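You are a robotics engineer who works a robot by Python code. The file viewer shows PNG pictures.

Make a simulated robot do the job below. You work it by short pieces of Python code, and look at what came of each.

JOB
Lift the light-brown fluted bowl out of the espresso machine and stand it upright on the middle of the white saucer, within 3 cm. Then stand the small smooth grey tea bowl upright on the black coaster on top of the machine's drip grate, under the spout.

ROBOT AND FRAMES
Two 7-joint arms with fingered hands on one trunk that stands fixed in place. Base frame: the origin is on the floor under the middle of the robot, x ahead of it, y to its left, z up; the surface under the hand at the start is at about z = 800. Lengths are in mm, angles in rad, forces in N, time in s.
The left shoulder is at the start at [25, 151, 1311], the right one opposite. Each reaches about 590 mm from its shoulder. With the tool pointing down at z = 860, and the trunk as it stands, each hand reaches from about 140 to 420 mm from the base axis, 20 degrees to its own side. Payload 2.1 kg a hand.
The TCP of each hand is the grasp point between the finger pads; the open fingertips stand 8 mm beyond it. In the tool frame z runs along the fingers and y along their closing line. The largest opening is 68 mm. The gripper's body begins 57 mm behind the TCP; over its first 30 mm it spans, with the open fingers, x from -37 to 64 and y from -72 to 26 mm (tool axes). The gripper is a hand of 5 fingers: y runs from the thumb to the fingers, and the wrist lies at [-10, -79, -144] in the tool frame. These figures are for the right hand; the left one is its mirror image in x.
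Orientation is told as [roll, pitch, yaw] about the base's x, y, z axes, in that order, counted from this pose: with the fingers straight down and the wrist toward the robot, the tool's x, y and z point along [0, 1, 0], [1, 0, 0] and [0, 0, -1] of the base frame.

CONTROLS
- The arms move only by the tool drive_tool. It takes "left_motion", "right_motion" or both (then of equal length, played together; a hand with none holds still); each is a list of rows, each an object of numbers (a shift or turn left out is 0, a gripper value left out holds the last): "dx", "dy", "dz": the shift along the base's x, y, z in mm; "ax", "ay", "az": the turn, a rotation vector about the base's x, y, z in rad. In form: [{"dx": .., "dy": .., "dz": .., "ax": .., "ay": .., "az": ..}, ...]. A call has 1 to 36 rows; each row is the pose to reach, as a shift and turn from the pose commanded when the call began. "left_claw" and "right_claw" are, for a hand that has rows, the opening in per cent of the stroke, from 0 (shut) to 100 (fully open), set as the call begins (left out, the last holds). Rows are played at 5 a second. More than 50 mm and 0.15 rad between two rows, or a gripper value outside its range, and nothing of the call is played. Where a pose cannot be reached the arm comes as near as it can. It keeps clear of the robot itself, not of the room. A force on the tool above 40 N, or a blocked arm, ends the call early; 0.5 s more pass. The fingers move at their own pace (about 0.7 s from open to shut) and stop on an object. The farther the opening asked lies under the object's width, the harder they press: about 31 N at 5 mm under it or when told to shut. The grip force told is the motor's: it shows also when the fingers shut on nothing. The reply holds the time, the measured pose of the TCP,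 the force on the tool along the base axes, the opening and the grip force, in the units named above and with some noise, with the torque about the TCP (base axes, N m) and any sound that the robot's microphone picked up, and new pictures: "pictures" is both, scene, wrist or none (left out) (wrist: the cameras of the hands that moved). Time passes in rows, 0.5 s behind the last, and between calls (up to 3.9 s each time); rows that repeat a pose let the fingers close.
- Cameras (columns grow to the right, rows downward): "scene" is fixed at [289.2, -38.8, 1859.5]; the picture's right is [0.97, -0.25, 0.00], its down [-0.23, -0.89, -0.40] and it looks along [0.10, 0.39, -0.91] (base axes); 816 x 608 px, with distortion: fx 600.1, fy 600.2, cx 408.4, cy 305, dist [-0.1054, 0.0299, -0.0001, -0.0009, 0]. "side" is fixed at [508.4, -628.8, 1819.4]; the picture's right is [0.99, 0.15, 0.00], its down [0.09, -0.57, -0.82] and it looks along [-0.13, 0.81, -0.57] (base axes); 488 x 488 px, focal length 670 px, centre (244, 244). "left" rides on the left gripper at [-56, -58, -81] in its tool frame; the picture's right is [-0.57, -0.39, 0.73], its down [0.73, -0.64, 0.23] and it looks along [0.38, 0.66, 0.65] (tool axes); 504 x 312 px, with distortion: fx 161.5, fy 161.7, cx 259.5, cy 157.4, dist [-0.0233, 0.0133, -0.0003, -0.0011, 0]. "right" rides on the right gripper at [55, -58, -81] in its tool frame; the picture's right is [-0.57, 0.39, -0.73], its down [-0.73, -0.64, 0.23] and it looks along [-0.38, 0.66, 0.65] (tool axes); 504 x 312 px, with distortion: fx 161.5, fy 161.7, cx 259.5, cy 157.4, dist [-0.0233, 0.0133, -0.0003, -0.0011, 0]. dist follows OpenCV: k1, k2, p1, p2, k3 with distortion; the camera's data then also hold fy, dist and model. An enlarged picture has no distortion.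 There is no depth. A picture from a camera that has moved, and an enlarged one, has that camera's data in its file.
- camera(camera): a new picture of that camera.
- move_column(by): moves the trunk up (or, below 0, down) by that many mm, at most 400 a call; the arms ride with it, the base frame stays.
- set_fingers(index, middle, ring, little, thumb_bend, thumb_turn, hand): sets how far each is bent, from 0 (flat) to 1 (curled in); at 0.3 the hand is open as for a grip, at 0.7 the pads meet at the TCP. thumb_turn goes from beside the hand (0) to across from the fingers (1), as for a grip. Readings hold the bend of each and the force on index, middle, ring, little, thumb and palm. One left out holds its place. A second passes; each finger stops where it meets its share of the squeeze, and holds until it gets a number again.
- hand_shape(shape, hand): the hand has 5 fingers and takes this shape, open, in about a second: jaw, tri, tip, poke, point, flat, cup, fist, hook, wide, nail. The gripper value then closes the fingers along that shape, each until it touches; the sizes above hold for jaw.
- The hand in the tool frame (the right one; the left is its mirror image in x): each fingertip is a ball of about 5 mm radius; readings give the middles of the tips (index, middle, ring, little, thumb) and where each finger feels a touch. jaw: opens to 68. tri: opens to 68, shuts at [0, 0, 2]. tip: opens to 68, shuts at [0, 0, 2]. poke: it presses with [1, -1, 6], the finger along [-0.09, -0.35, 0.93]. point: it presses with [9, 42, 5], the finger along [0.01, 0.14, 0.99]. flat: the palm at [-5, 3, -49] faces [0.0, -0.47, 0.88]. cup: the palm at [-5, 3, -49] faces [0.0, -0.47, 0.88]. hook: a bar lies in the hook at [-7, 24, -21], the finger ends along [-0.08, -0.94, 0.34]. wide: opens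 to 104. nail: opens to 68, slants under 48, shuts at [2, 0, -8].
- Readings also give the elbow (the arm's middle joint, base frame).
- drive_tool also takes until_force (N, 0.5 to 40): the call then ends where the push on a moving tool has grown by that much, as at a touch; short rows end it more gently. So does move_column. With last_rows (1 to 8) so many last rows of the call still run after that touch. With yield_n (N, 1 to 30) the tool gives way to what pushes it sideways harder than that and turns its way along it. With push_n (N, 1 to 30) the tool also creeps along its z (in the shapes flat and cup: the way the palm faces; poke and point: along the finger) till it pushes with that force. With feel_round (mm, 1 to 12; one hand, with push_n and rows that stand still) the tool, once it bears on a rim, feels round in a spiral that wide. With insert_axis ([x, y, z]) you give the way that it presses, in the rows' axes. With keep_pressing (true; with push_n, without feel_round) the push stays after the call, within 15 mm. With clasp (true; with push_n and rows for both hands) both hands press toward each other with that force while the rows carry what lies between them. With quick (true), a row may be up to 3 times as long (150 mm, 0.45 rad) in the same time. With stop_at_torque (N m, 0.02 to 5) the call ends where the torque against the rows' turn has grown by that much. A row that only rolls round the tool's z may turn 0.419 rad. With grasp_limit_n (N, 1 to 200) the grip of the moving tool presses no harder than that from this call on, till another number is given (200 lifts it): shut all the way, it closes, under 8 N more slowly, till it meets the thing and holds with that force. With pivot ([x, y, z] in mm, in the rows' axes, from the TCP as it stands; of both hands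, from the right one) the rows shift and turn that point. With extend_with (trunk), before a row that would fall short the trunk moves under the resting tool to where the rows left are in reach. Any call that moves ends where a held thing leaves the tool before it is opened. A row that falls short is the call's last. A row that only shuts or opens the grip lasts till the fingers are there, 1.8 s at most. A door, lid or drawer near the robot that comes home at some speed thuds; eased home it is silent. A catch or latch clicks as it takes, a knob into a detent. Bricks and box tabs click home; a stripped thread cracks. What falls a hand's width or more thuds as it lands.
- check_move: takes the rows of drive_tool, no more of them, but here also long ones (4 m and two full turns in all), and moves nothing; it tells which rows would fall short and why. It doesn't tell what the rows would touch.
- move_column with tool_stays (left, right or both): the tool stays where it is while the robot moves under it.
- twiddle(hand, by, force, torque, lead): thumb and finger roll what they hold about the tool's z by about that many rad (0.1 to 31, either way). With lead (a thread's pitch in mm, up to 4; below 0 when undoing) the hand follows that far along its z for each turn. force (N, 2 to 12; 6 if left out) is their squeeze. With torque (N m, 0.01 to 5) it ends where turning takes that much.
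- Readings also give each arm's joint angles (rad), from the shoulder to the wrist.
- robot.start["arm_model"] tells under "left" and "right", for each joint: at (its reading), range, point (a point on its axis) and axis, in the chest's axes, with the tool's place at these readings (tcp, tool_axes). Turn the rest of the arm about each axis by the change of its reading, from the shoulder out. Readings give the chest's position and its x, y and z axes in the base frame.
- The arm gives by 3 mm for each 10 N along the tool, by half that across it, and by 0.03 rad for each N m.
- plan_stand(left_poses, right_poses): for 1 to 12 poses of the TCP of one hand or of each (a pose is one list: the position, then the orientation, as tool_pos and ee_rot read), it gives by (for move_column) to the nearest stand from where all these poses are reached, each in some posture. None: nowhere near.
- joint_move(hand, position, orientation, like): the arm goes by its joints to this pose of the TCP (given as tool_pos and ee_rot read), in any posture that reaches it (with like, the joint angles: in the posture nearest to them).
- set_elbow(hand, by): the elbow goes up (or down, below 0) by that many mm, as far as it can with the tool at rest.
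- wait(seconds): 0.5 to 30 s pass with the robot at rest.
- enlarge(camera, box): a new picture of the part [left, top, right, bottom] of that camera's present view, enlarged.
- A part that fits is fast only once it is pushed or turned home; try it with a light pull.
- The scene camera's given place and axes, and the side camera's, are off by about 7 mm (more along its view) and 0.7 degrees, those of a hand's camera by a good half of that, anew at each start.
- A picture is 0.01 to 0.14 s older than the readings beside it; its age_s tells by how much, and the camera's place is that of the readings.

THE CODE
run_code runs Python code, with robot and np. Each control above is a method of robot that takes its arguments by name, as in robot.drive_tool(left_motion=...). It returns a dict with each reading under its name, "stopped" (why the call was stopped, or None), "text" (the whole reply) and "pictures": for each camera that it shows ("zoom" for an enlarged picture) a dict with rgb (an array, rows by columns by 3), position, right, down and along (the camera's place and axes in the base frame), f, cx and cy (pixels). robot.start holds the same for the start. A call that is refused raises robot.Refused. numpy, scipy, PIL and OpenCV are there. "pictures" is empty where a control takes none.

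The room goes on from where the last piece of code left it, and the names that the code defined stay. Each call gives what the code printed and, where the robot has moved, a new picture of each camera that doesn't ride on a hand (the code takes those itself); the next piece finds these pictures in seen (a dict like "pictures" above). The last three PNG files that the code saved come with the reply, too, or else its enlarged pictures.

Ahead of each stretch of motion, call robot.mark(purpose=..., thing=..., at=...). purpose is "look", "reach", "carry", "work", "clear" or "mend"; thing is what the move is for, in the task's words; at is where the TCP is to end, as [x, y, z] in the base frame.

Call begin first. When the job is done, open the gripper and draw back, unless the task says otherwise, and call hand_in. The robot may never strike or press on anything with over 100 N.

Request:
begin()

```text
The code runs in /workdir/runs/start0.
t: 0.0
left_tool_pos: [280.4, 325.4, 1332.5]
left_ee_rot: [0.001, -0.001, 0.002]
left_wrist_force: [0.3, -0.3, 0.4]
left_ft_torque: [-0.02, -0.01, 0.0]
left_opening: 67.6
left_gripper_force: 0.1
left_shape: jaw
left_bend: [0.3, 0.3, 0.3, 0.3, 0.3, 0.97]
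left_finger forces: [0.0, 0.0, 0.1, 0.0, 0.1, 0.0]
left_fingertips: [[-3.8, 38.0, 1.4], [7.1, 39.1, 3.0], [18.3, 38.9, 0.1], [28.2, 37.4, -11.9], [-0.4, -39.1, 1.4]]
left_joint angles: [0.058, 1.67, 0.677, 1.81, 1.663, -1.613, 0.302]
left_elbow: [41.7, 366.7, 1348.7]
right_tool_pos: [346.8, 56.7, 1234.0]
right_ee_rot: [-0.002, 0.001, -0.001]
right_wrist_force: [0.9, -0.7, 0.3]
right_ft_torque: [0.03, 0.03, -0.04]
right_opening: 67.8
right_gripper_force: 0.1
right_shape: jaw
right_bend: [0.3, 0.3, 0.3, 0.3, 0.3, 0.97]
right_finger forces: [0.0, 0.0, 0.0, 0.0, 0.0, 0.1]
right_fingertips: [[3.8, 38.1, 1.4], [-6.7, 38.3, 2.8], [-18.5, 38.6, 0.1], [-26.6, 37.3, -11.9], [-0.6, -39.3, 0.7]]
right_joint angles: [1.888, 0.147, -1.59, 1.7, -1.925, 1.546, -1.58]
right_elbow: [237.7, -154.3, 1374.7]
trunk travel left (down, up): [-550.0, 354.0]
chest position: [8.9, 3.9, 1312.5]
chest axes: [[0.9997, 0.0003, -0.0253], [-0.0004, 1.0, -0.0022], [0.0253, 0.0022, 0.9997]]
at 0 s; pictures: scene, side
```

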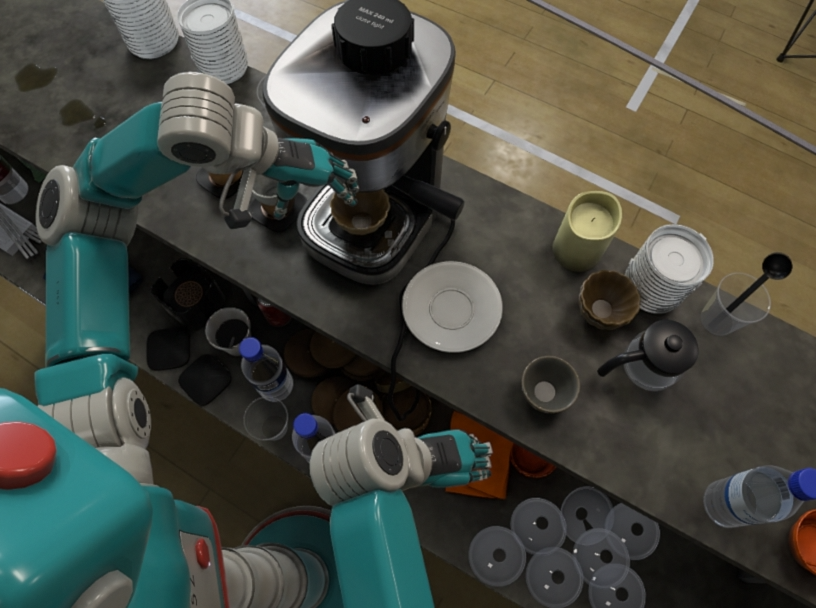

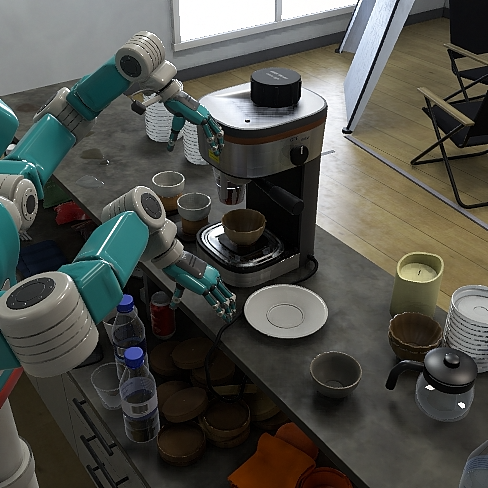

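```python
import numpy as np, cv2
from PIL import Image
print(robot.start.keys())
for k,v in robot.start['pictures'].items():
    print(k, {a:b for a,b in v.items() if a!='rgb'})
print(robot.start['arm_model'])
z1=robot.enlarge(camera='scene', box=[270,130,480,290])
z2=robot.enlarge(camera='side', box=[170,150,340,320])
z3=robot.enlarge(camera='scene', box=[380,230,620,430])
for z in (z1,z2,z3):
    print({a:(b if a!='rgb' else b.shape) for a,b in z['pictures']['zoom'].items()})
```

```text
dict_keys(['stopped', 'text', 't', 'left_tool_pos', 'left_ee_rot', 'left_wrist_force', 'left_ft_torque', 'left_opening', 'left_gripper_force', 'left_shape', 'left_bend', 'left_finger forces', 'left_fingertips', 'left_joint angles', 'left_elbow', 'right_tool_pos', 'right_ee_rot', 'right_wrist_force', 'right_ft_torque', 'right_opening', 'right_gripper_force', 'right_shape', 'right_bend', 'right_finger forces', 'right_fingertips', 'right_joint angles', 'right_elbow', 'trunk travel left (down, up)', 'chest position', 'chest axes', 'pictures', 'arm_model'])
scene {'position': array([ 289.2,  -38.8, 1859.5]), 'right': array([ 0.9688, -0.2479,  0.    ]), 'down': array([-0.2268, -0.8861, -0.4042]), 'along': array([ 0.1002,  0.3916, -0.9147]), 'f': 600.1, 'cx': 408.4, 'cy': 305.0, 'fy': 600.2, 'dist': array([-1.054e-01,  2.990e-02, -1.000e-04, -9.000e-04,  0.000e+00]), 'model': 'radial', 'age_s': 0.12}
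right {'position': array([ 289.1,  112.7, 1315.7]), 'right': array([ 0.3885, -0.5665,  0.7268]), 'down': array([-0.6404, -0.7331, -0.2291]), 'along': array([ 0.6625, -0.3765, -0.6476]), 'f': 161.5, 'cx': 259.5, 'cy': 157.4, 'fy': 161.7, 'dist': array([-0.0233,  0.0133, -0.0003, -0.0011,  0.    ]), 'model': 'radial', 'age_s': 0.115}
left {'position': array([ 221.8,  268.5, 1413.2]), 'right': array([-0.3865, -0.5676, -0.7269]), 'down': array([-0.6406,  0.7322, -0.2311]), 'along': array([ 0.6634,  0.3764, -0.6466]), 'f': 161.5, 'cx': 259.5, 'cy': 157.4, 'fy': 161.7, 'dist': array([-0.0233,  0.0133, -0.0003, -0.0011,  0.    ]), 'model': 'radial', 'age_s': 0.113}
side {'position': array([ 508.4, -628.8, 1819.4]), 'right': array([0.9879, 0.155 , 0.    ]), 'down': array([ 0.0889, -0.5664, -0.8193]), 'along': array([-0.127 ,  0.8094, -0.5733]), 'f': 670.4, 'cx': 244.0, 'cy': 244.0, 'age_s': 0.094}
{'left': {'at': [0.0576, 1.67045, 0.67771, 1.8106, 1.66295, -1.61251, 0.30212], 'range': [[-1.15192, 2.96706], [-0.40143, 2.56563], [-2.56563, 2.56563], [0.03491, 2.51327], [-2.86234, 2.86234], [-2.00713, 2.00713], [-3.00197, 3.00197]], 'point': [[15.6, 88.8, 0.4], [15.6, 147.9, 0.5], [15.2, 213.1, 7.2], [33.0, 363.6, 39.7], [83.8, 368.5, 86.6], [182.5, 327.6, 172.5], [216.8, 327.8, 129.6]], 'axis': [[0.0001, -1.0, -0.0022], [0.9981, -0.0001, 0.0609], [0.0061, -0.9948, -0.1015], [0.673, 0.0791, -0.7354], [-0.7199, 0.2982, -0.6267], [-0.2309, -0.9545, -0.1889], [-0.6239, -0.0037, 0.7815]], 'slides': [False, False, False, False, False, False, False], 'tcp': [265.7, 318.3, 30.9], 'tool_axes': [[-0.0017, 1.0, 0.0034], [0.9996, 0.0016, 0.028], [0.028, 0.0034, -0.9996]]}, 'right': {'at': [1.88862, 0.14643, -1.58999, 1.70082, -1.9244, 1.54619, -1.579], 'range': [[-1.15192, 2.96706], [-0.40143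, 2.56563], [-2.56563, 2.56563], [0.03491, 2.51327], [-2.86234, 2.86234], [-2.00713, 2.00713], [-3.00197, 3.00197]], 'point': [[15.6, -94.6, 0.0], [15.6, -153.8, -0.2], [77.1, -163.4, 20.3], [224.3, -160.7, 68.8], [249.8, -96.6, 76.0], [252.7, 40.4, 74.6], [287.0, 40.6, 31.5]], 'axis': [[0.0001, -1.0, -0.0022], [0.3157, 0.0021, -0.9489], [0.9387, -0.1465, 0.312], [-0.313, 0.0168, 0.9496], [0.0215, 0.9997, -0.0106], [-0.7823, 0.0102, -0.6228], [0.6228, 0.0029, -0.7823]], 'slides': [False, False, False, False, False, False, False], 'tcp': [335.7, 50.9, -67.1], 'tool_axes': [[-0.0003, 1.0, 0.0035], [0.9996, 0.0002, 0.0266], [0.0266, 0.0035, -0.9996]]}}
{'position': array([ 289.2,  -38.8, 1859.5]), 'right': array([ 0.9688, -0.2479,  0.    ]), 'down': array([-0.2268, -0.8861, -0.4042]), 'along': array([ 0.1002,  0.3916, -0.9147]), 'f': 2238.1, 'cx': 534.4, 'cy': 661.6, 'age_s': 0.12, 'rgb': (606, 816, 3)}
{'position': array([ 508.4, -628.8, 1819.4]), 'right': array([0.9879, 0.155 , 0.    ]), 'down': array([ 0.0889, -0.5664, -0.8193]), 'along': array([-0.127 ,  0.8094, -0.5733]), 'f': 1924.4, 'cx': 212.4, 'cy': 269.8, 'age_s': 0.094, 'rgb': (488, 488, 3)}
{'position': array([ 289.2,  -38.8, 1859.5]), 'right': array([ 0.9688, -0.2479,  0.    ]), 'down': array([-0.2268, -0.8861, -0.4042]), 'along': array([ 0.1002,  0.3916, -0.9147]), 'f': 1786.5, 'cx': 129.4, 'cy': 226.5, 'age_s': 0.12, 'rgb': (606, 816, 3)}
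at 0 s; pictures: 002_zoom.png, 003_zoom.png, 004_zoom.png
```

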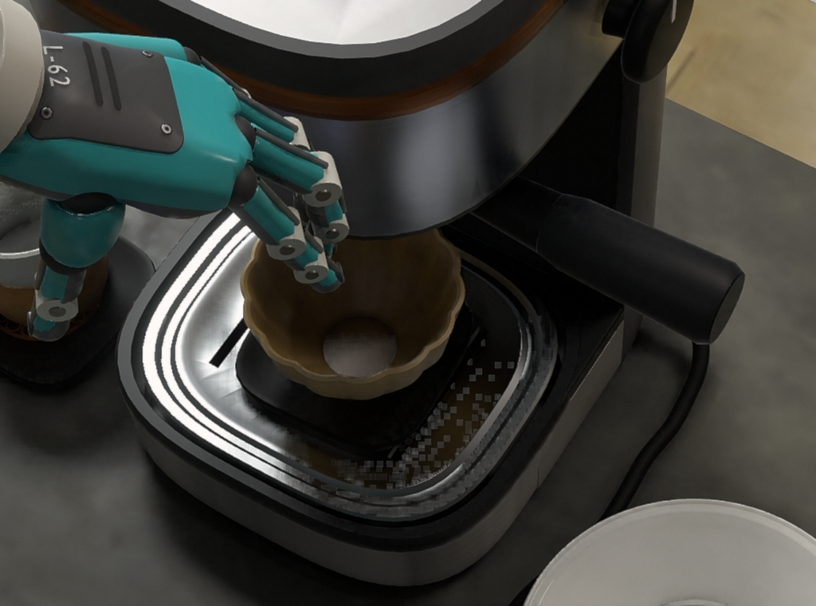

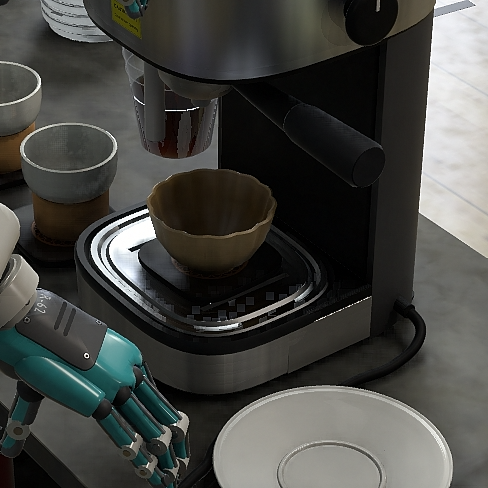

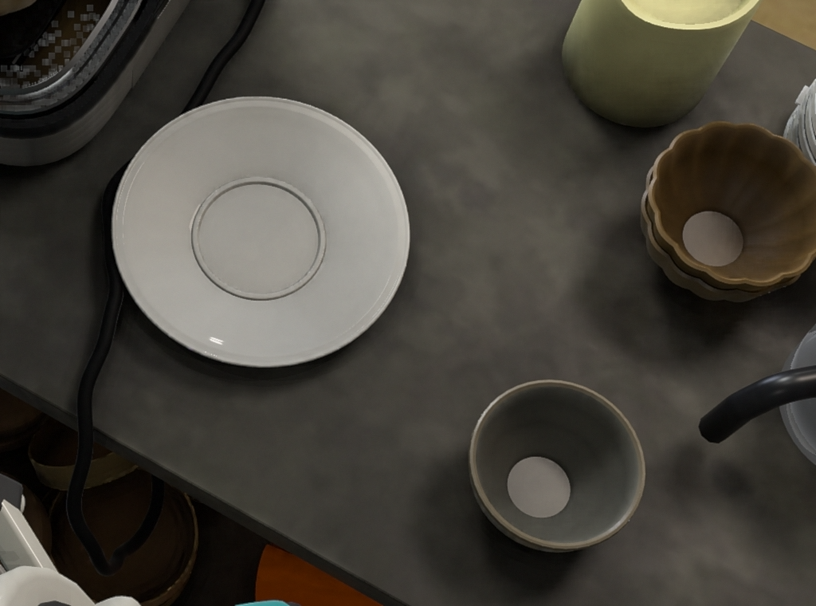

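```python
import os
P=robot.start['pictures']
def save(img,name,scale=1):
    im=Image.fromarray(img)
    if scale!=1: im=im.resize((int(im.width*scale),int(im.height*scale)),Image.LANCZOS)
    im.save(name)
def ray(c,u,v):
    f=c['f']; fy=c.get('fy',f)
    if 'dist' in c and c['dist'] is not None:
        K=np.array([[f,0,c['cx']],[0,fy,c['cy']],[0,0,1.]])
        p=cv2.undistortPoints(np.array([[[u,v]]],float),K,np.array(c['dist'],float))[0,0]
    else:
        p=((u-c['cx'])/f,(v-c['cy'])/fy)
    d=np.array(c['right'])*p[0]+np.array(c['down'])*p[1]+np.array(c['along'])
    return np.array(c['position'],float), d/np.linalg.norm(d)
def proj(c,X):
    X=np.atleast_2d(np.array(X,float))-np.array(c['position'])
    x=X@np.array(c['right']);y=X@np.array(c['down']);z=X@np.array(c['along'])
    x=x/z;y=y/z
    if 'dist' in c and c['dist'] is not None:
        k1,k2,p1,p2,k3=c['dist']; r2=x*x+y*y
        s=1+k1*r2+k2*r2*r2+k3*r2**3
        x,y=x*s+2*p1*x*y+p2*(r2+2*x*x), y*s+p1*(r2+2*y*y)+2*p2*x*y
    return np.stack([c['cx']+c['f']*x,c['cy']+c.get('fy',c['f'])*y],-1)
def onz(c,u,v,z):
    o,d=ray(c,u,v); return o+d*(z-o[2])/d[2]
def tri(*obs):
    A=np.zeros((3,3));b=np.zeros(3);R=[]
    for c,u,v in obs:
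        o,d=ray(c,u,v);M=np.eye(3)-np.outer(d,d);A+=M;b+=M@o;R.append((o,M))
    X=np.linalg.solve(A,b)
    return X,[round(float(np.linalg.norm(M@(X-o))),1) for o,M in R]
Z1=z1['pictures']['zoom'];Z2=z2['pictures']['zoom'];Z3=z3['pictures']['zoom']
Z4=robot.enlarge(camera='side', box=[230,270,380,420])['pictures']['zoom']
Z5=robot.enlarge(camera='side', box=[195,165,290,260])['pictures']['zoom']
save(Z4['rgb'],'a.png',2)
save(Z5['rgb'],'b.png',2)
both=np.concatenate([P['left']['rgb'],P['right']['rgb']],0)
save(both,'c.png',2)
```

```text
at 0 s; pictures: a.png, b.png, c.png
```

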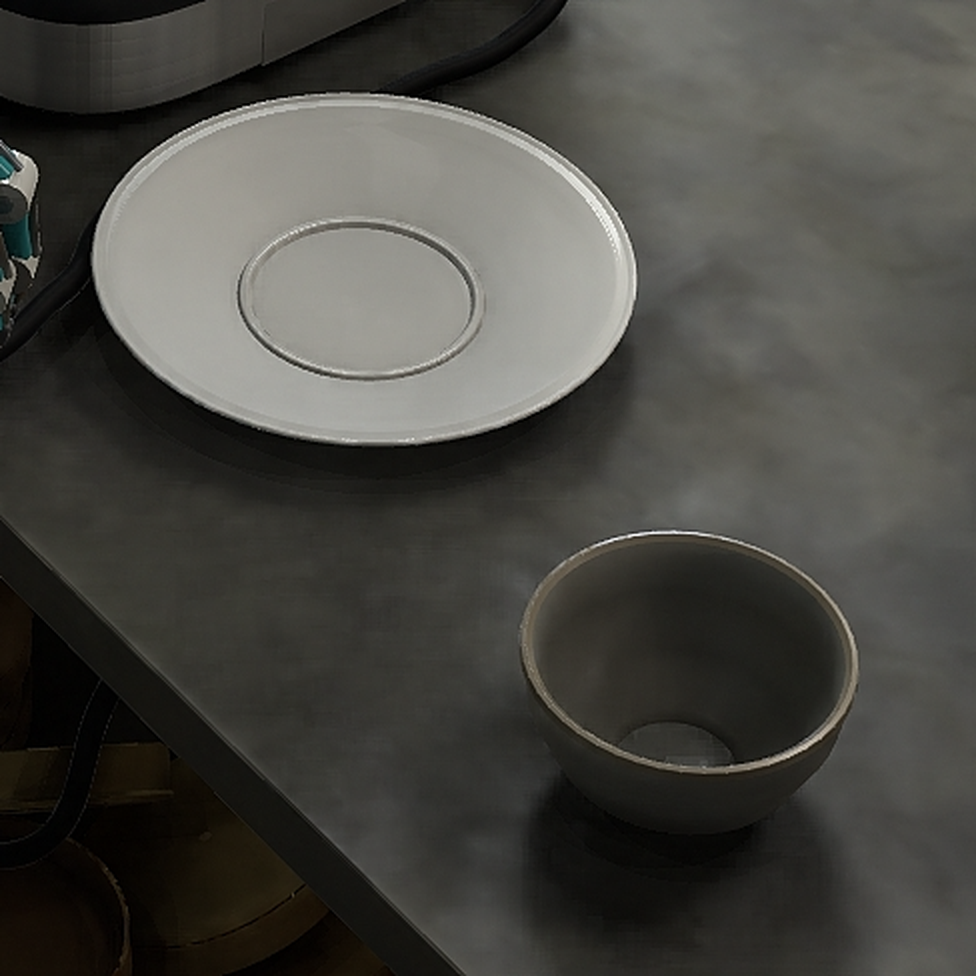

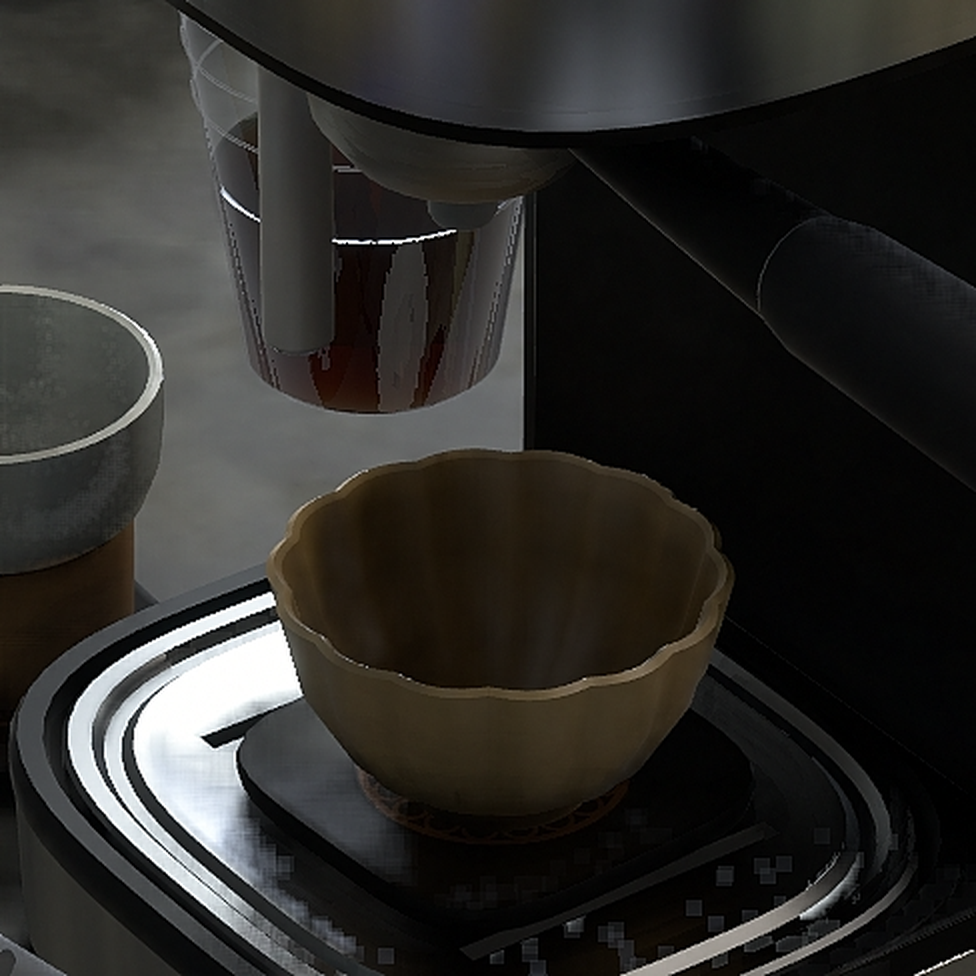

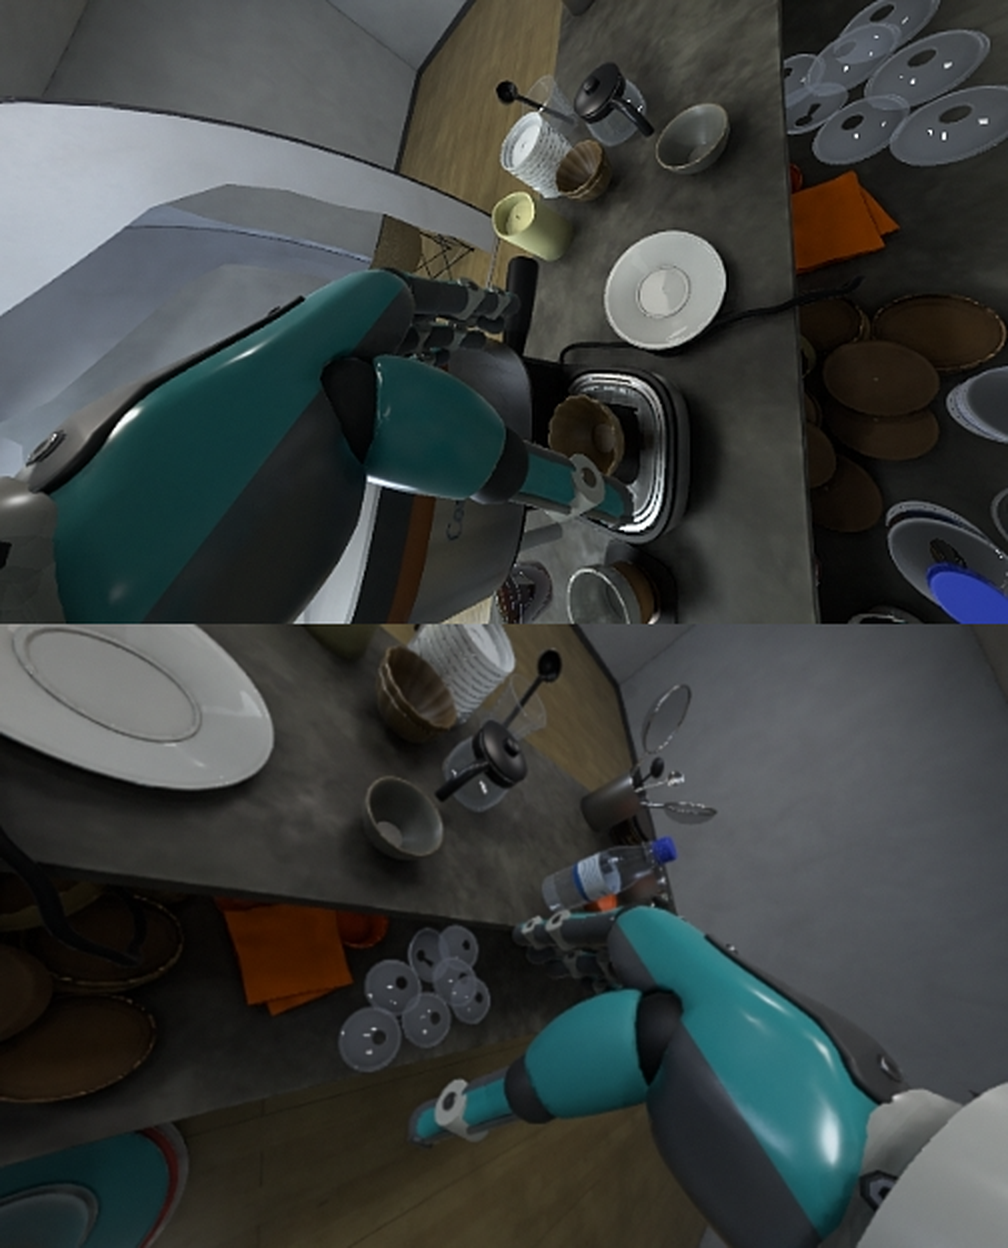

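```python
L0=P['left'];R0=P['right']
print('saucer ring',tri((Z3,259,238),(Z4,362/2,298/2)), tri((Z3,259,238),(Z4,362/2,298/2),(L0,663/2,291/2)))
print('saucer rim',tri((Z3,261,231.5),(Z4,364/2,269/2)))
print('grey rim',tri((Z3,558,465),(Z4,689/2,652/2)),tri((Z3,558,465),(Z4,689/2,652/2),(R0,403/2,(817-624)/2),(L0,693/2,135/2)))
print('grey bottom',tri((Z3,539,487),(Z4,677/2,760/2)))
print('fluted rim',tri((Z1,353,297),(Z5,501/2,574/2)), tri((Z1,353,297),(Z5,501/2,574/2),(L0,583/2,437/2)))
print('fluted bottom',tri((Z1,360,347),(L0,604/2,436/2)))
print('handle end',tri((Z1,727,309),(Z2,368,167)))
zl=robot.enlarge(camera='left', box=[240,160,380,300])['pictures']['zoom']
zr=robot.enlarge(camera='right', box=[0,0,280,150])['pictures']['zoom']
zl2=robot.enlarge(camera='left', box=[280,30,400,190])['pictures']['zoom']
def gam(a,g=0.6): return (255*(a/255.)**g).astype(np.uint8)
save(gam(zl['rgb']),'a.png',2);save(gam(zr['rgb']),'b.png',2);save(gam(zl2['rgb']),'c.png',2)
print(zl['rgb'].shape,zr['rgb'].shape,zl2['rgb'].shape)
```

```text
saucer ring (array([ 442.51532355,  299.91391471, 1011.62386084]), [3.1, 3.1]) (array([ 443.01026091,  296.80241447, 1016.26223674]), [2.8, 4.1, 1.8])
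saucer rim (array([ 442.56936348,  298.53208313, 1023.378689  ]), [2.8, 2.8])
grey rim (array([ 538.1263356 ,  138.32944778, 1050.86076028]), [3.5, 3.5]) (array([ 537.2424812 ,  138.93339696, 1053.35459097]), [3.4, 4.4, 8.1, 6.1])
grey bottom (array([ 537.78913751,  138.82963662, 1012.44249381]), [3.1, 3.1])
fluted rim (array([ 339.71503835,  451.76629281, 1109.54326782]), [1.4, 1.4]) (array([ 339.85423115,  454.03044157, 1108.54008207]), [1.5, 2.0, 1.8])
fluted bottom (array([ 341.55774013,  456.49448501, 1066.17001164]), [0.1, 0.1])
handle end (array([ 451.91231252,  344.86398054, 1216.25341855]), [3.2, 3.2])
(313, 504, 3) (313, 504, 3) (313, 504, 3)
at 0 s; pictures: a.png, b.png, c.png
```

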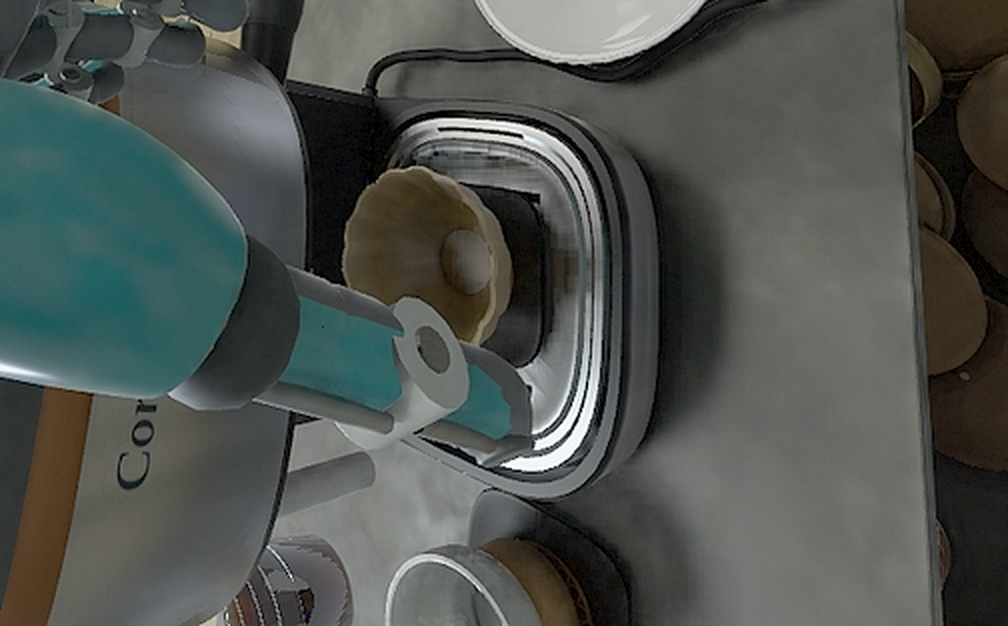

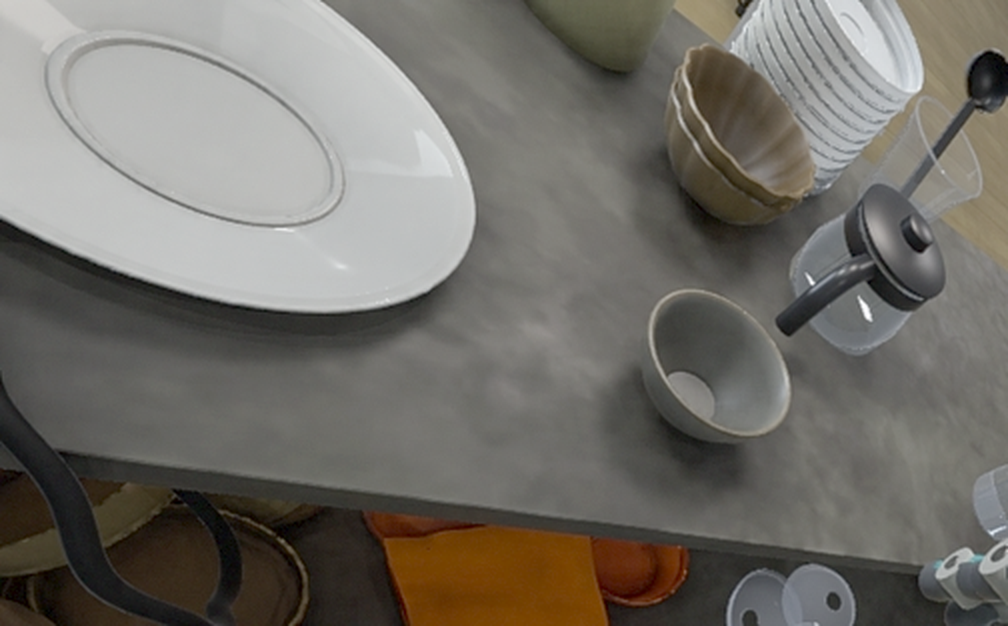

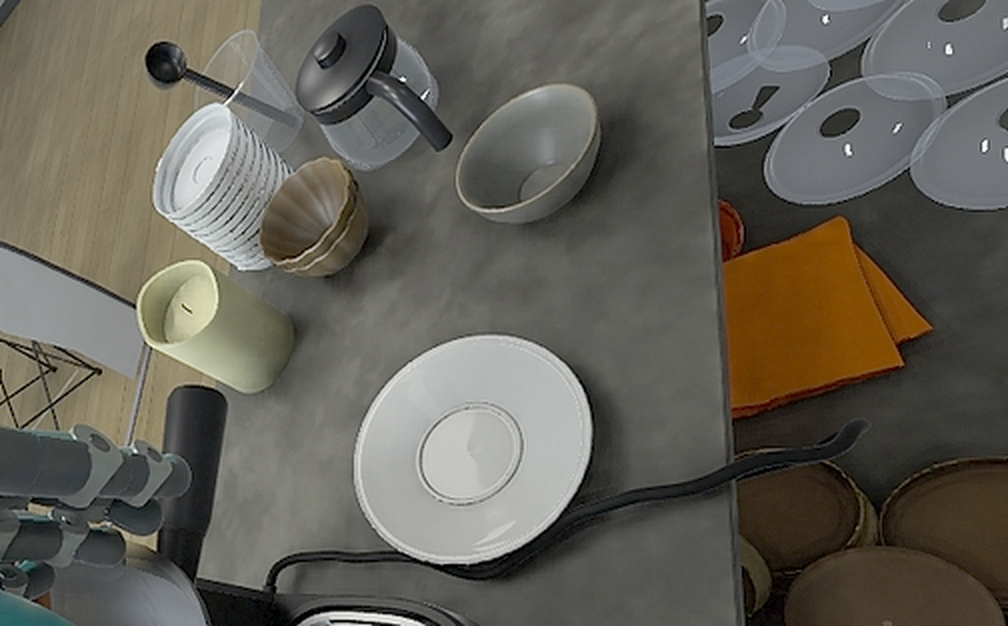

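```python
from scipy.spatial.transform import Rotation as Rot
from PIL import ImageDraw
R00=np.array([[0,1,0],[1,0,0],[0,0,-1.]]).T
def Rtool(rpy): return Rot.from_euler('xyz',rpy).as_matrix()@R00
def rpy_of(R): return Rot.from_matrix(R@R00.T).as_euler('xyz')
S=robot.start
def tipsW(r,h):
    R=Rtool(r[h+'_ee_rot']); return np.array(r[h+'_tool_pos'])+np.array(r[h+'_fingertips'])@R.T
def overlay(c,pts,name=None,scale=1,g=0.7,r=3,col=(255,0,0),lines=None):
    im=Image.fromarray(gam(c['rgb'],g))
    if scale!=1: im=im.resize((int(im.width*scale),int(im.height*scale)),Image.LANCZOS)
    d=ImageDraw.Draw(im)
    if pts is not None and len(pts):
        for u,v in (proj(c,pts)+0.5)*scale: d.ellipse([u-r,v-r,u+r,v+r],outline=col)
    for L in (lines or []):
        d.line([tuple(p) for p in (proj(c,L)+0.5)*scale],fill=(0,255,0))
    if name: im.save(name)
    return im
A1=robot.enlarge(camera='scene', box=[210,110,380,240])['pictures']['zoom']
A2=robot.enlarge(camera='scene', box=[340,380,510,510])['pictures']['zoom']
A3=robot.enlarge(camera='side', box=[120,55,240,175])['pictures']['zoom']
A4=robot.enlarge(camera='side', box=[130,215,250,335])['pictures']['zoom']
tl=tipsW(S,'left');tr=tipsW(S,'right')
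i1=overlay(A1,np.vstack([tl,L0['position']]));i2=overlay(A2,np.vstack([tr,R0['position']]))
i3=overlay(A3,np.vstack([tl,L0['position']]),scale=1.6);i4=overlay(A4,np.vstack([tr,R0['position']]),scale=1.6)
i1.save('a.png');i2.save('b.png')
Image.fromarray(np.concatenate([np.array(i3),np.array(i4)],1)).save('c.png')
print(proj(A1,tl).round(),proj(A2,tr).round(),(proj(A3,tl)*1.6).round(),(proj(A4,tr)*1.6+[780,0]).round())
```

```text
[[666. 414.]
 [661. 378.]
 [649. 333.]
 [629. 269.]
 [334. 472.]] [[629. 289.]
 [643. 336.]
 [661. 385.]
 [672. 414.]
 [304. 394.]] [[643. 599.]
 [655. 585.]
 [662. 555.]
 [663. 493.]
 [341. 572.]] [[1449.  569.]
 [1441.  607.]
 [1433.  634.]
 [1419.  614.]
 [1082.  543.]]
at 0 s; pictures: a.png, b.png, c.png
```

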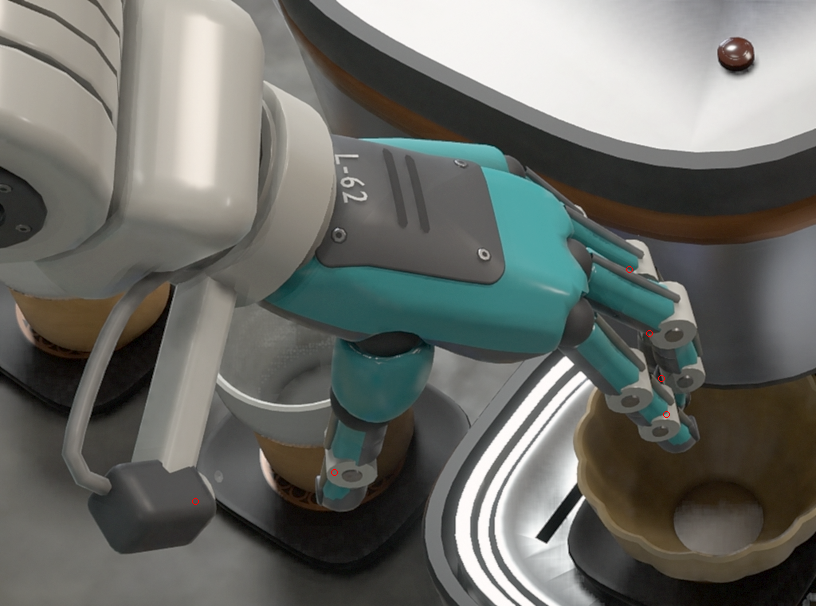

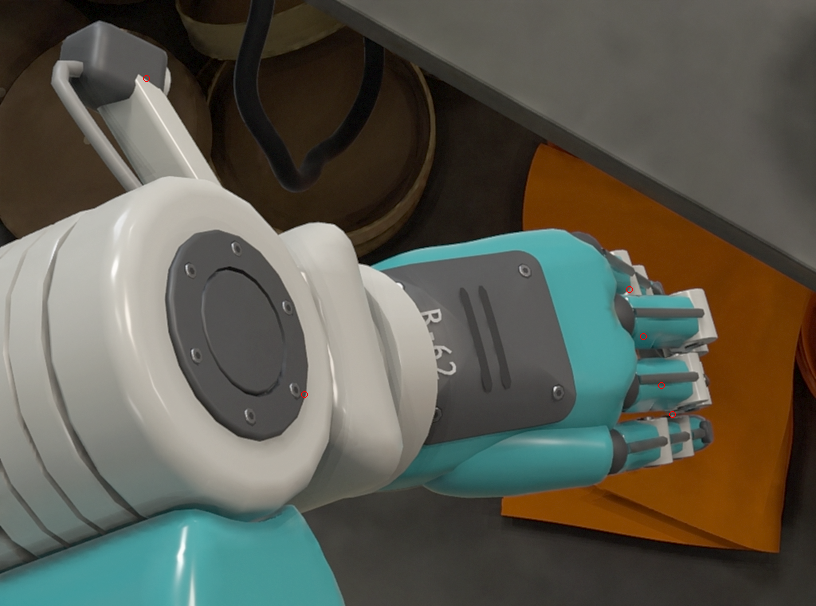

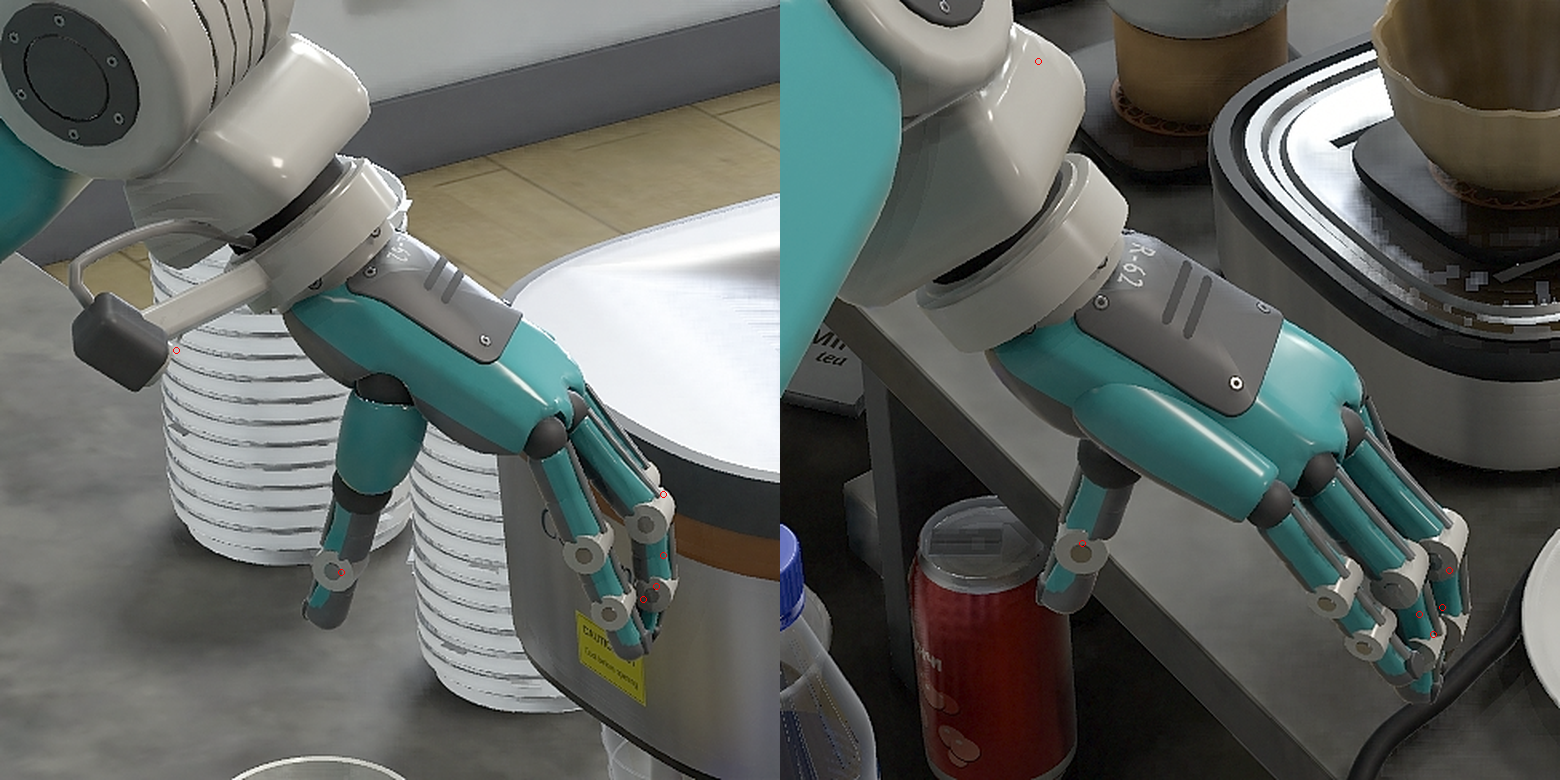

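```python
def zoom_at(cam,c,X,half):
    u,v=proj(c,X)[0]
    H,W=c['rgb'].shape[:2]
    asp=W/H
    box=[int(max(0,u-half*asp)),int(max(0,v-half)),int(min(W,u+half*asp)),int(min(H,v+half))]
    return robot.enlarge(camera=cam,box=box)['pictures']['zoom']
def grid(im,step=50):
    im=im.copy();d=ImageDraw.Draw(im)
    for x in range(0,im.width,step):
        for y in range(0,im.height,step):
            d.point([(x,y),(x+1,y),(x,y+1),(x-1,y),(x,y-1)],fill=(255,255,0))
    return im
B1=robot.enlarge(camera='scene', box=[250,150,386,252])['pictures']['zoom']
B3=robot.enlarge(camera='side', box=[155,90,236,171])['pictures']['zoom']
B4=robot.enlarge(camera='side', box=[160,255,241,336])['pictures']['zoom']
overlay(B1,tl,'a.png',scale=1.5,g=0.6)
overlay(B3,tl,'b.png',scale=2,g=0.6)
overlay(B4,tr,'c.png',scale=2,g=0.6)
```

```text
at 0 s; pictures: a.png, b.png, c.png
```

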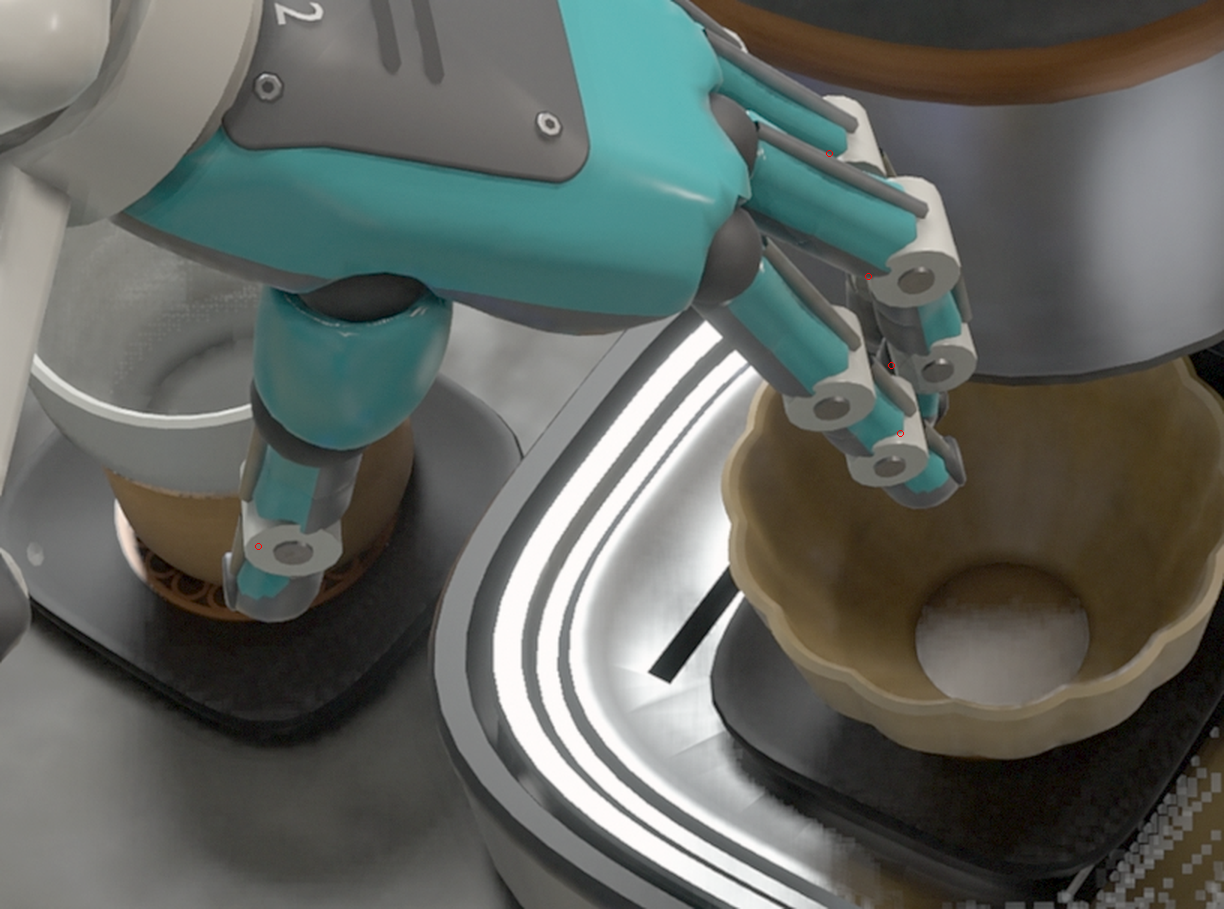

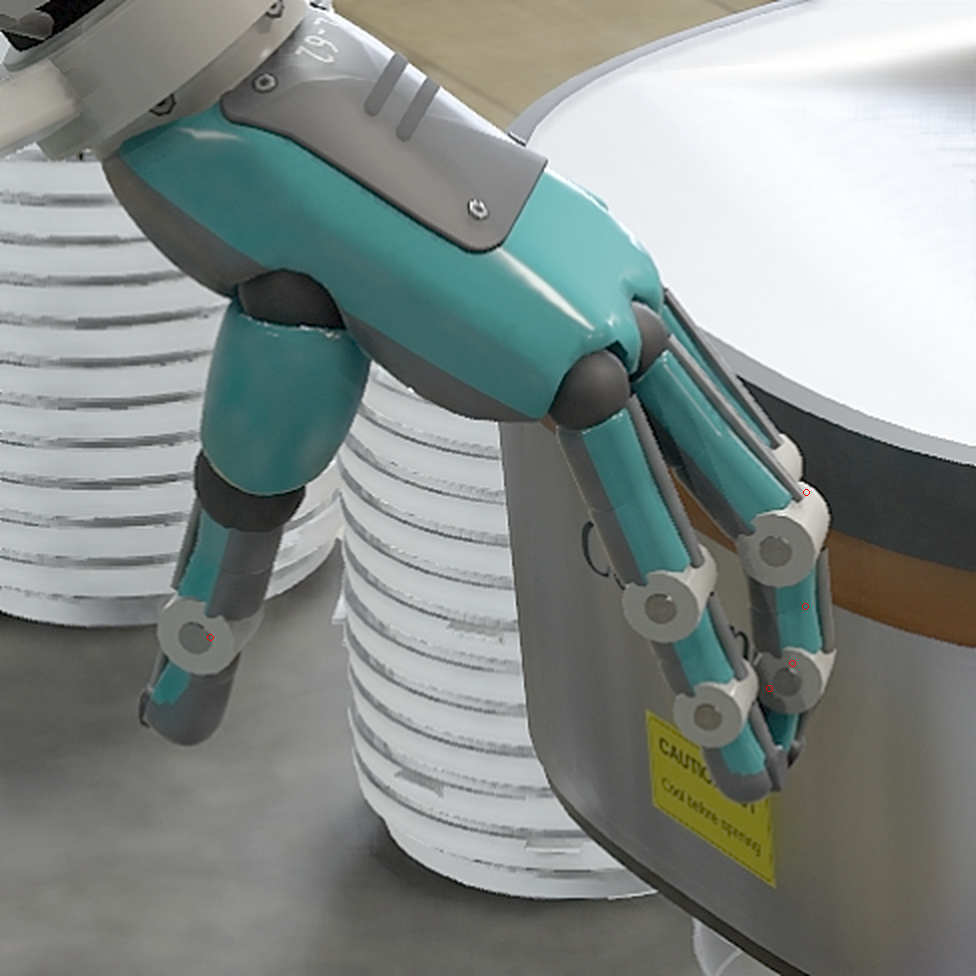

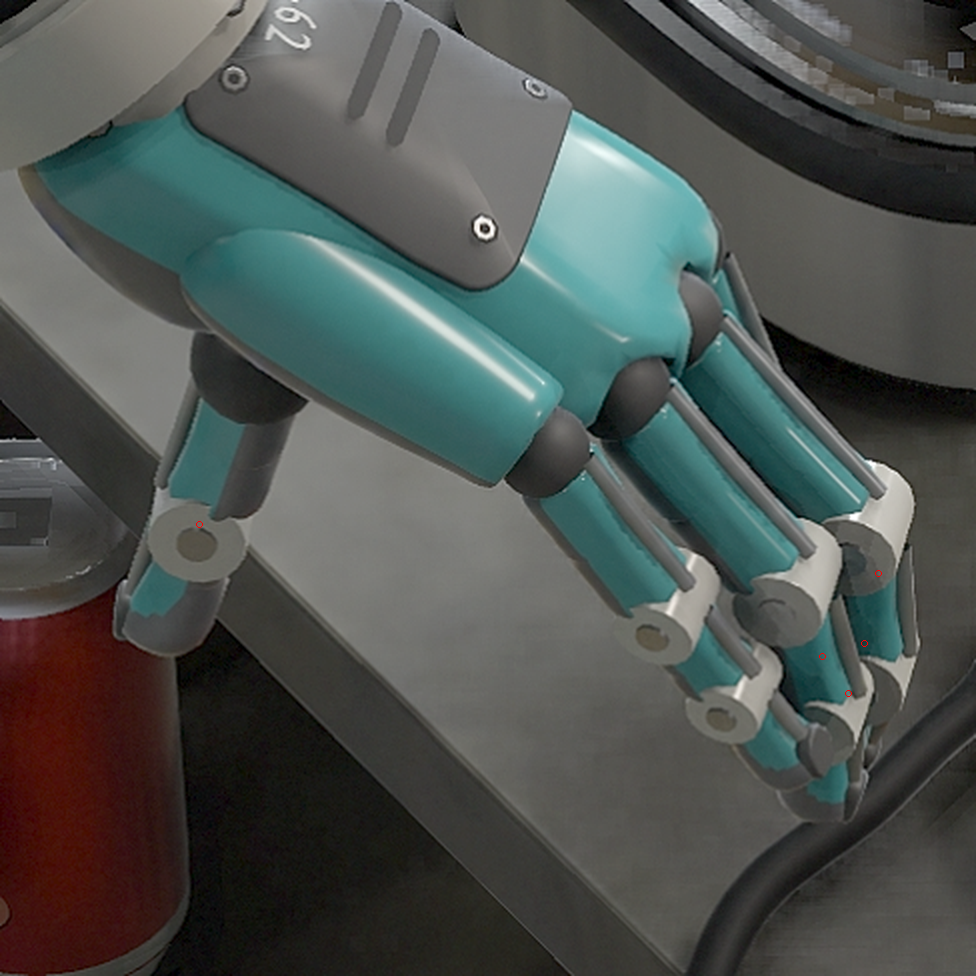

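```python
from scipy.optimize import least_squares
def corr(c,p):
    Rm=Rot.from_rotvec(p[3:6]).as_matrix()
    d=dict(c); d['position']=np.array(c['position'])+p[:3]
    for k in ('right','down','along'): d[k]=Rm@np.array(c[k])
    return d
def sc(pts,s): return (np.array(pts,float)+0.5)/s-0.5
def circ(C,r,n=240):
    t=np.linspace(0,2*np.pi,n+1); return np.array(C)+r*np.stack([np.cos(t),np.sin(t),0*t],-1)
def circ_res(c,pts,C,r):
    # distance in mm, roughly across the line of sight
    out=[]
    uv=proj(c,circ(C,r)); 
    depth=(np.array(C)-c['position'])@c['along']
    for p in pts:
        a=uv[:-1];b=uv[1:];t=np.clip(((p-a)*(b-a)).sum(1)/((b-a)**2).sum(1),0,1)
        q=a+(b-a)*t[:,None];dd=np.linalg.norm(q-p,axis=1);i=dd.argmin()
        e=(b-a)[i];s=np.sign(e[0]*(p-q[i])[1]-e[1]*(p-q[i])[0])
        out.append(s*dd[i]*depth/c['f'])
    return np.array(out)
cams=['scene','side','left','right']
CO={'srim':[('scene',Z3,sc([(112,228),(252,96),(410,234),(268,367)],1)),('side',Z4,sc([(92,258),(345,93),(637,280),(382,445)],2)),('left',zl2,sc([(354,468),(497,334),(594,430),(455,566)],2)),('right',zr,sc([(477,215),(335,313),(322,0),(0,218)],2))],
'sring':[('scene',Z3,sc([(192,236),(256,177),(326,240),(262,299)],1)),('side',Z4,sc([(238,295),(355,216),(486,302),(368,380)],2)),('left',zl2,sc([(418,458),(476,402),(523,447),(465,506)],2)),('right',zr,sc([(45,75),(110,30),(345,180),(278,227)],2))],
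'grim':[('scene',Z3,sc([(470,460),(552,380),(646,472),(562,550)],1)),('side',Z4,sc([(520,645),(670,530),(858,668),(705,774)],2)),('right',zr,sc([(647,330),(692,289),(791,396),(740,438)],2)),('left',zl2,sc([(455,180),(560,84),(599,118),(490,212)],2))],
'gbot':[('scene',Z3,sc([(507,486),(538,456),(571,488),(540,518)],1)),('side',Z4,sc([(675,722),(734,760),(622,745)],2)),('right',zr,sc([(680,371),(715,405)],2))],
'frim':[('scene',B1,sc([(722,485),(1000,722),(1190,358),(808,670)],1.5)),('scene',Z1,sc([(241,295),(465,295)],1)),('side',Z5,sc([(268,572),(480,449),(735,572),(540,697)],2)),('left',zl,sc([(342,258),(405,167),(503,295)],2))],
'fbot':[('scene',B1,sc([(916,638),(1090,632),(1003,563)],1.5)),('left',zl,sc([(441,258),(463,229),(468,294)],2))]}
init={'srim':[442,298,1023,72],'sring':[442,299,1012,32],'grim':[538,138,1051,41],'gbot':[538,138,1012,15],'frim':[340,453,1109,44],'fbot':[341,455,1066,15]}
PO=[('scene',B1,sc((922,474),1.5),tl[0]),('scene',B1,sc((275,586),1.5),tl[4]),('side',B3,sc((742,766),2),tl[0]),('side',B3,sc((186,705),2),tl[4]),
('side',B4,sc((166,612),2),tr[4]),('side',B4,sc((785,755),2),tr[3]),('side',B4,sc((822,783),2),tr[2]),('scene',A2,sc((698,431),1),tr[3])]
names=list(init)
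def resid(x):
    cp={k:x[6*i:6*i+6] for i,k in enumerate(cams)}
    r=[]
    for k in cams:
        s=1 if k in('scene','side') else 0.55
        r+=list(cp[k][:3]/(5*s))+list(cp[k][3:]/(0.008*s))
    ob={n:x[24+4*j:28+4*j] for j,n in enumerate(names)}
    for n in names:
        for k,c,pts in CO[n]:
            r+=list(circ_res(corr(c,cp[k]),pts,ob[n][:3],ob[n][3])/0.7)
    for k,c,uv,X in PO:
        cc=corr(c,cp[k]); r+=list((proj(cc,X)[0]-uv)*((X-cc['position'])@cc['along'])/cc['f']/1.2)
    for a,b in(('srim','sring'),('grim','gbot'),('frim','fbot')): r+=list((ob[a][:2]-ob[b][:2])/0.5)
    return np.array(r)
x0=np.concatenate([np.zeros(24)]+[init[n] for n in names])
sol=least_squares(resid,x0,x_scale=np.concatenate([np.tile([1,1,1,.002,.002,.002],4),np.ones(24)]),loss='soft_l1')
np.set_printoptions(precision=3,suppress=True,linewidth=160)
CP={k:sol.x[6*i:6*i+6] for i,k in enumerate(cams)}
OB={n:sol.x[24+4*j:28+4*j] for j,n in enumerate(names)}
print(CP);print(OB);print(resid(sol.x).round(1))
cov=np.linalg.inv(sol.jac.T@sol.jac);print(np.sqrt(np.diag(cov))[24:].reshape(-1,4))
```

```text
{'scene': array([-2.926,  3.688,  0.511,  0.002,  0.   , -0.005]), 'side': array([3.487, 7.009, 1.363, 0.005, 0.   , 0.003]), 'left': array([ 3.73 ,  4.009, -1.969,  0.004,  0.003, -0.009]), 'right': array([ 3.355,  0.388,  2.638, -0.   , -0.001, -0.002])}
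{'srim': array([ 441.406,  301.153, 1039.021,   74.993]), 'sring': array([ 441.36 ,  301.204, 1025.721,   34.32 ]), 'grim': array([ 536.002,  142.864, 1062.075,   40.628]), 'gbot': array([ 536.126,  142.975, 1020.862,   15.342]), 'frim': array([ 340.035,  454.847, 1121.773,   43.867]), 'fbot': array([ 339.983,  454.805, 1077.807,   15.261])}
[-0.6  0.7  0.1  0.3  0.1 -0.6  0.7  1.4  0.3  0.7  0.   0.3  1.4  1.5 -0.7  0.8  0.7 -1.9  1.2  0.1  1.  -0.1 -0.1 -0.4 -0.2 -0.5 -0.3 -0.8  0.  -0.5 -0.
 -0.3  0.2  0.4 -0.2  0.5  0.5  0.3  0.2  0.3 -0.2 -0.2 -0.3 -0.9  0.1  0.3  0.   0.3 -1.   0.6 -0.6  0.7  0.   0.2  0.2  0.4 -0.5 -0.5 -0.1  0.4 -0.2  0.1
 -0.4 -0.2  0.4  0.5 -0.2  1.1  1.5 -0.6  0.3 -1.4  0.1  0.1  0.1  0.1  0.2 -0.6 -0.9  1.  -0.   0.2 -0.2 -0.4 -0.2 -0.5  0.1 -0.3 -0.1  0.4 -0.4  0.6 -0.2
  3.3  0.1 -0.3  0.1 -0.1  0.3 -0.   0.  -0.6  0.5 -0.1  0.8 -0.3  0.3  0.7 -0.  -0.   0.5 -0.7 -0.4  0.1 -1.3  0.2  0.1 -0.1 -0.2 -0.2  0.1  0.1]
[[1.31  2.133 2.622 0.411]
 [1.326 2.151 2.692 0.26 ]
 [1.413 1.689 2.45  0.279]
 [1.474 1.732 2.742 0.347]
 [1.224 2.922 2.749 0.358]
 [1.298 2.96  3.418 0.403]]
at 0 s; pictures: none, as the robot has not moved
```

```python
def C(k,c): return corr(c,CP[k])
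M1=robot.enlarge(camera='side', box=[185,130,315,260])['pictures']['zoom']
M2=robot.enlarge(camera='scene', box=[290,180,426,282])['pictures']['zoom']
M3=robot.enlarge(camera='left', box=[190,130,370,312])['pictures']['zoom']
overlay(C('side',M1),None,'a.png',scale=2.5,g=0.45,lines=[circ(OB['frim'][:3],OB['frim'][3])])
overlay(C('scene',M2),None,'b.png',scale=1.5,g=0.4,lines=[circ(OB['frim'][:3],OB['frim'][3])])
overlay(C('left',M3),None,'c.png',scale=3,g=0.5,lines=[circ(OB['frim'][:3],OB['frim'][3])])
```

```text
at 0 s; pictures: a.png, b.png, c.png
```

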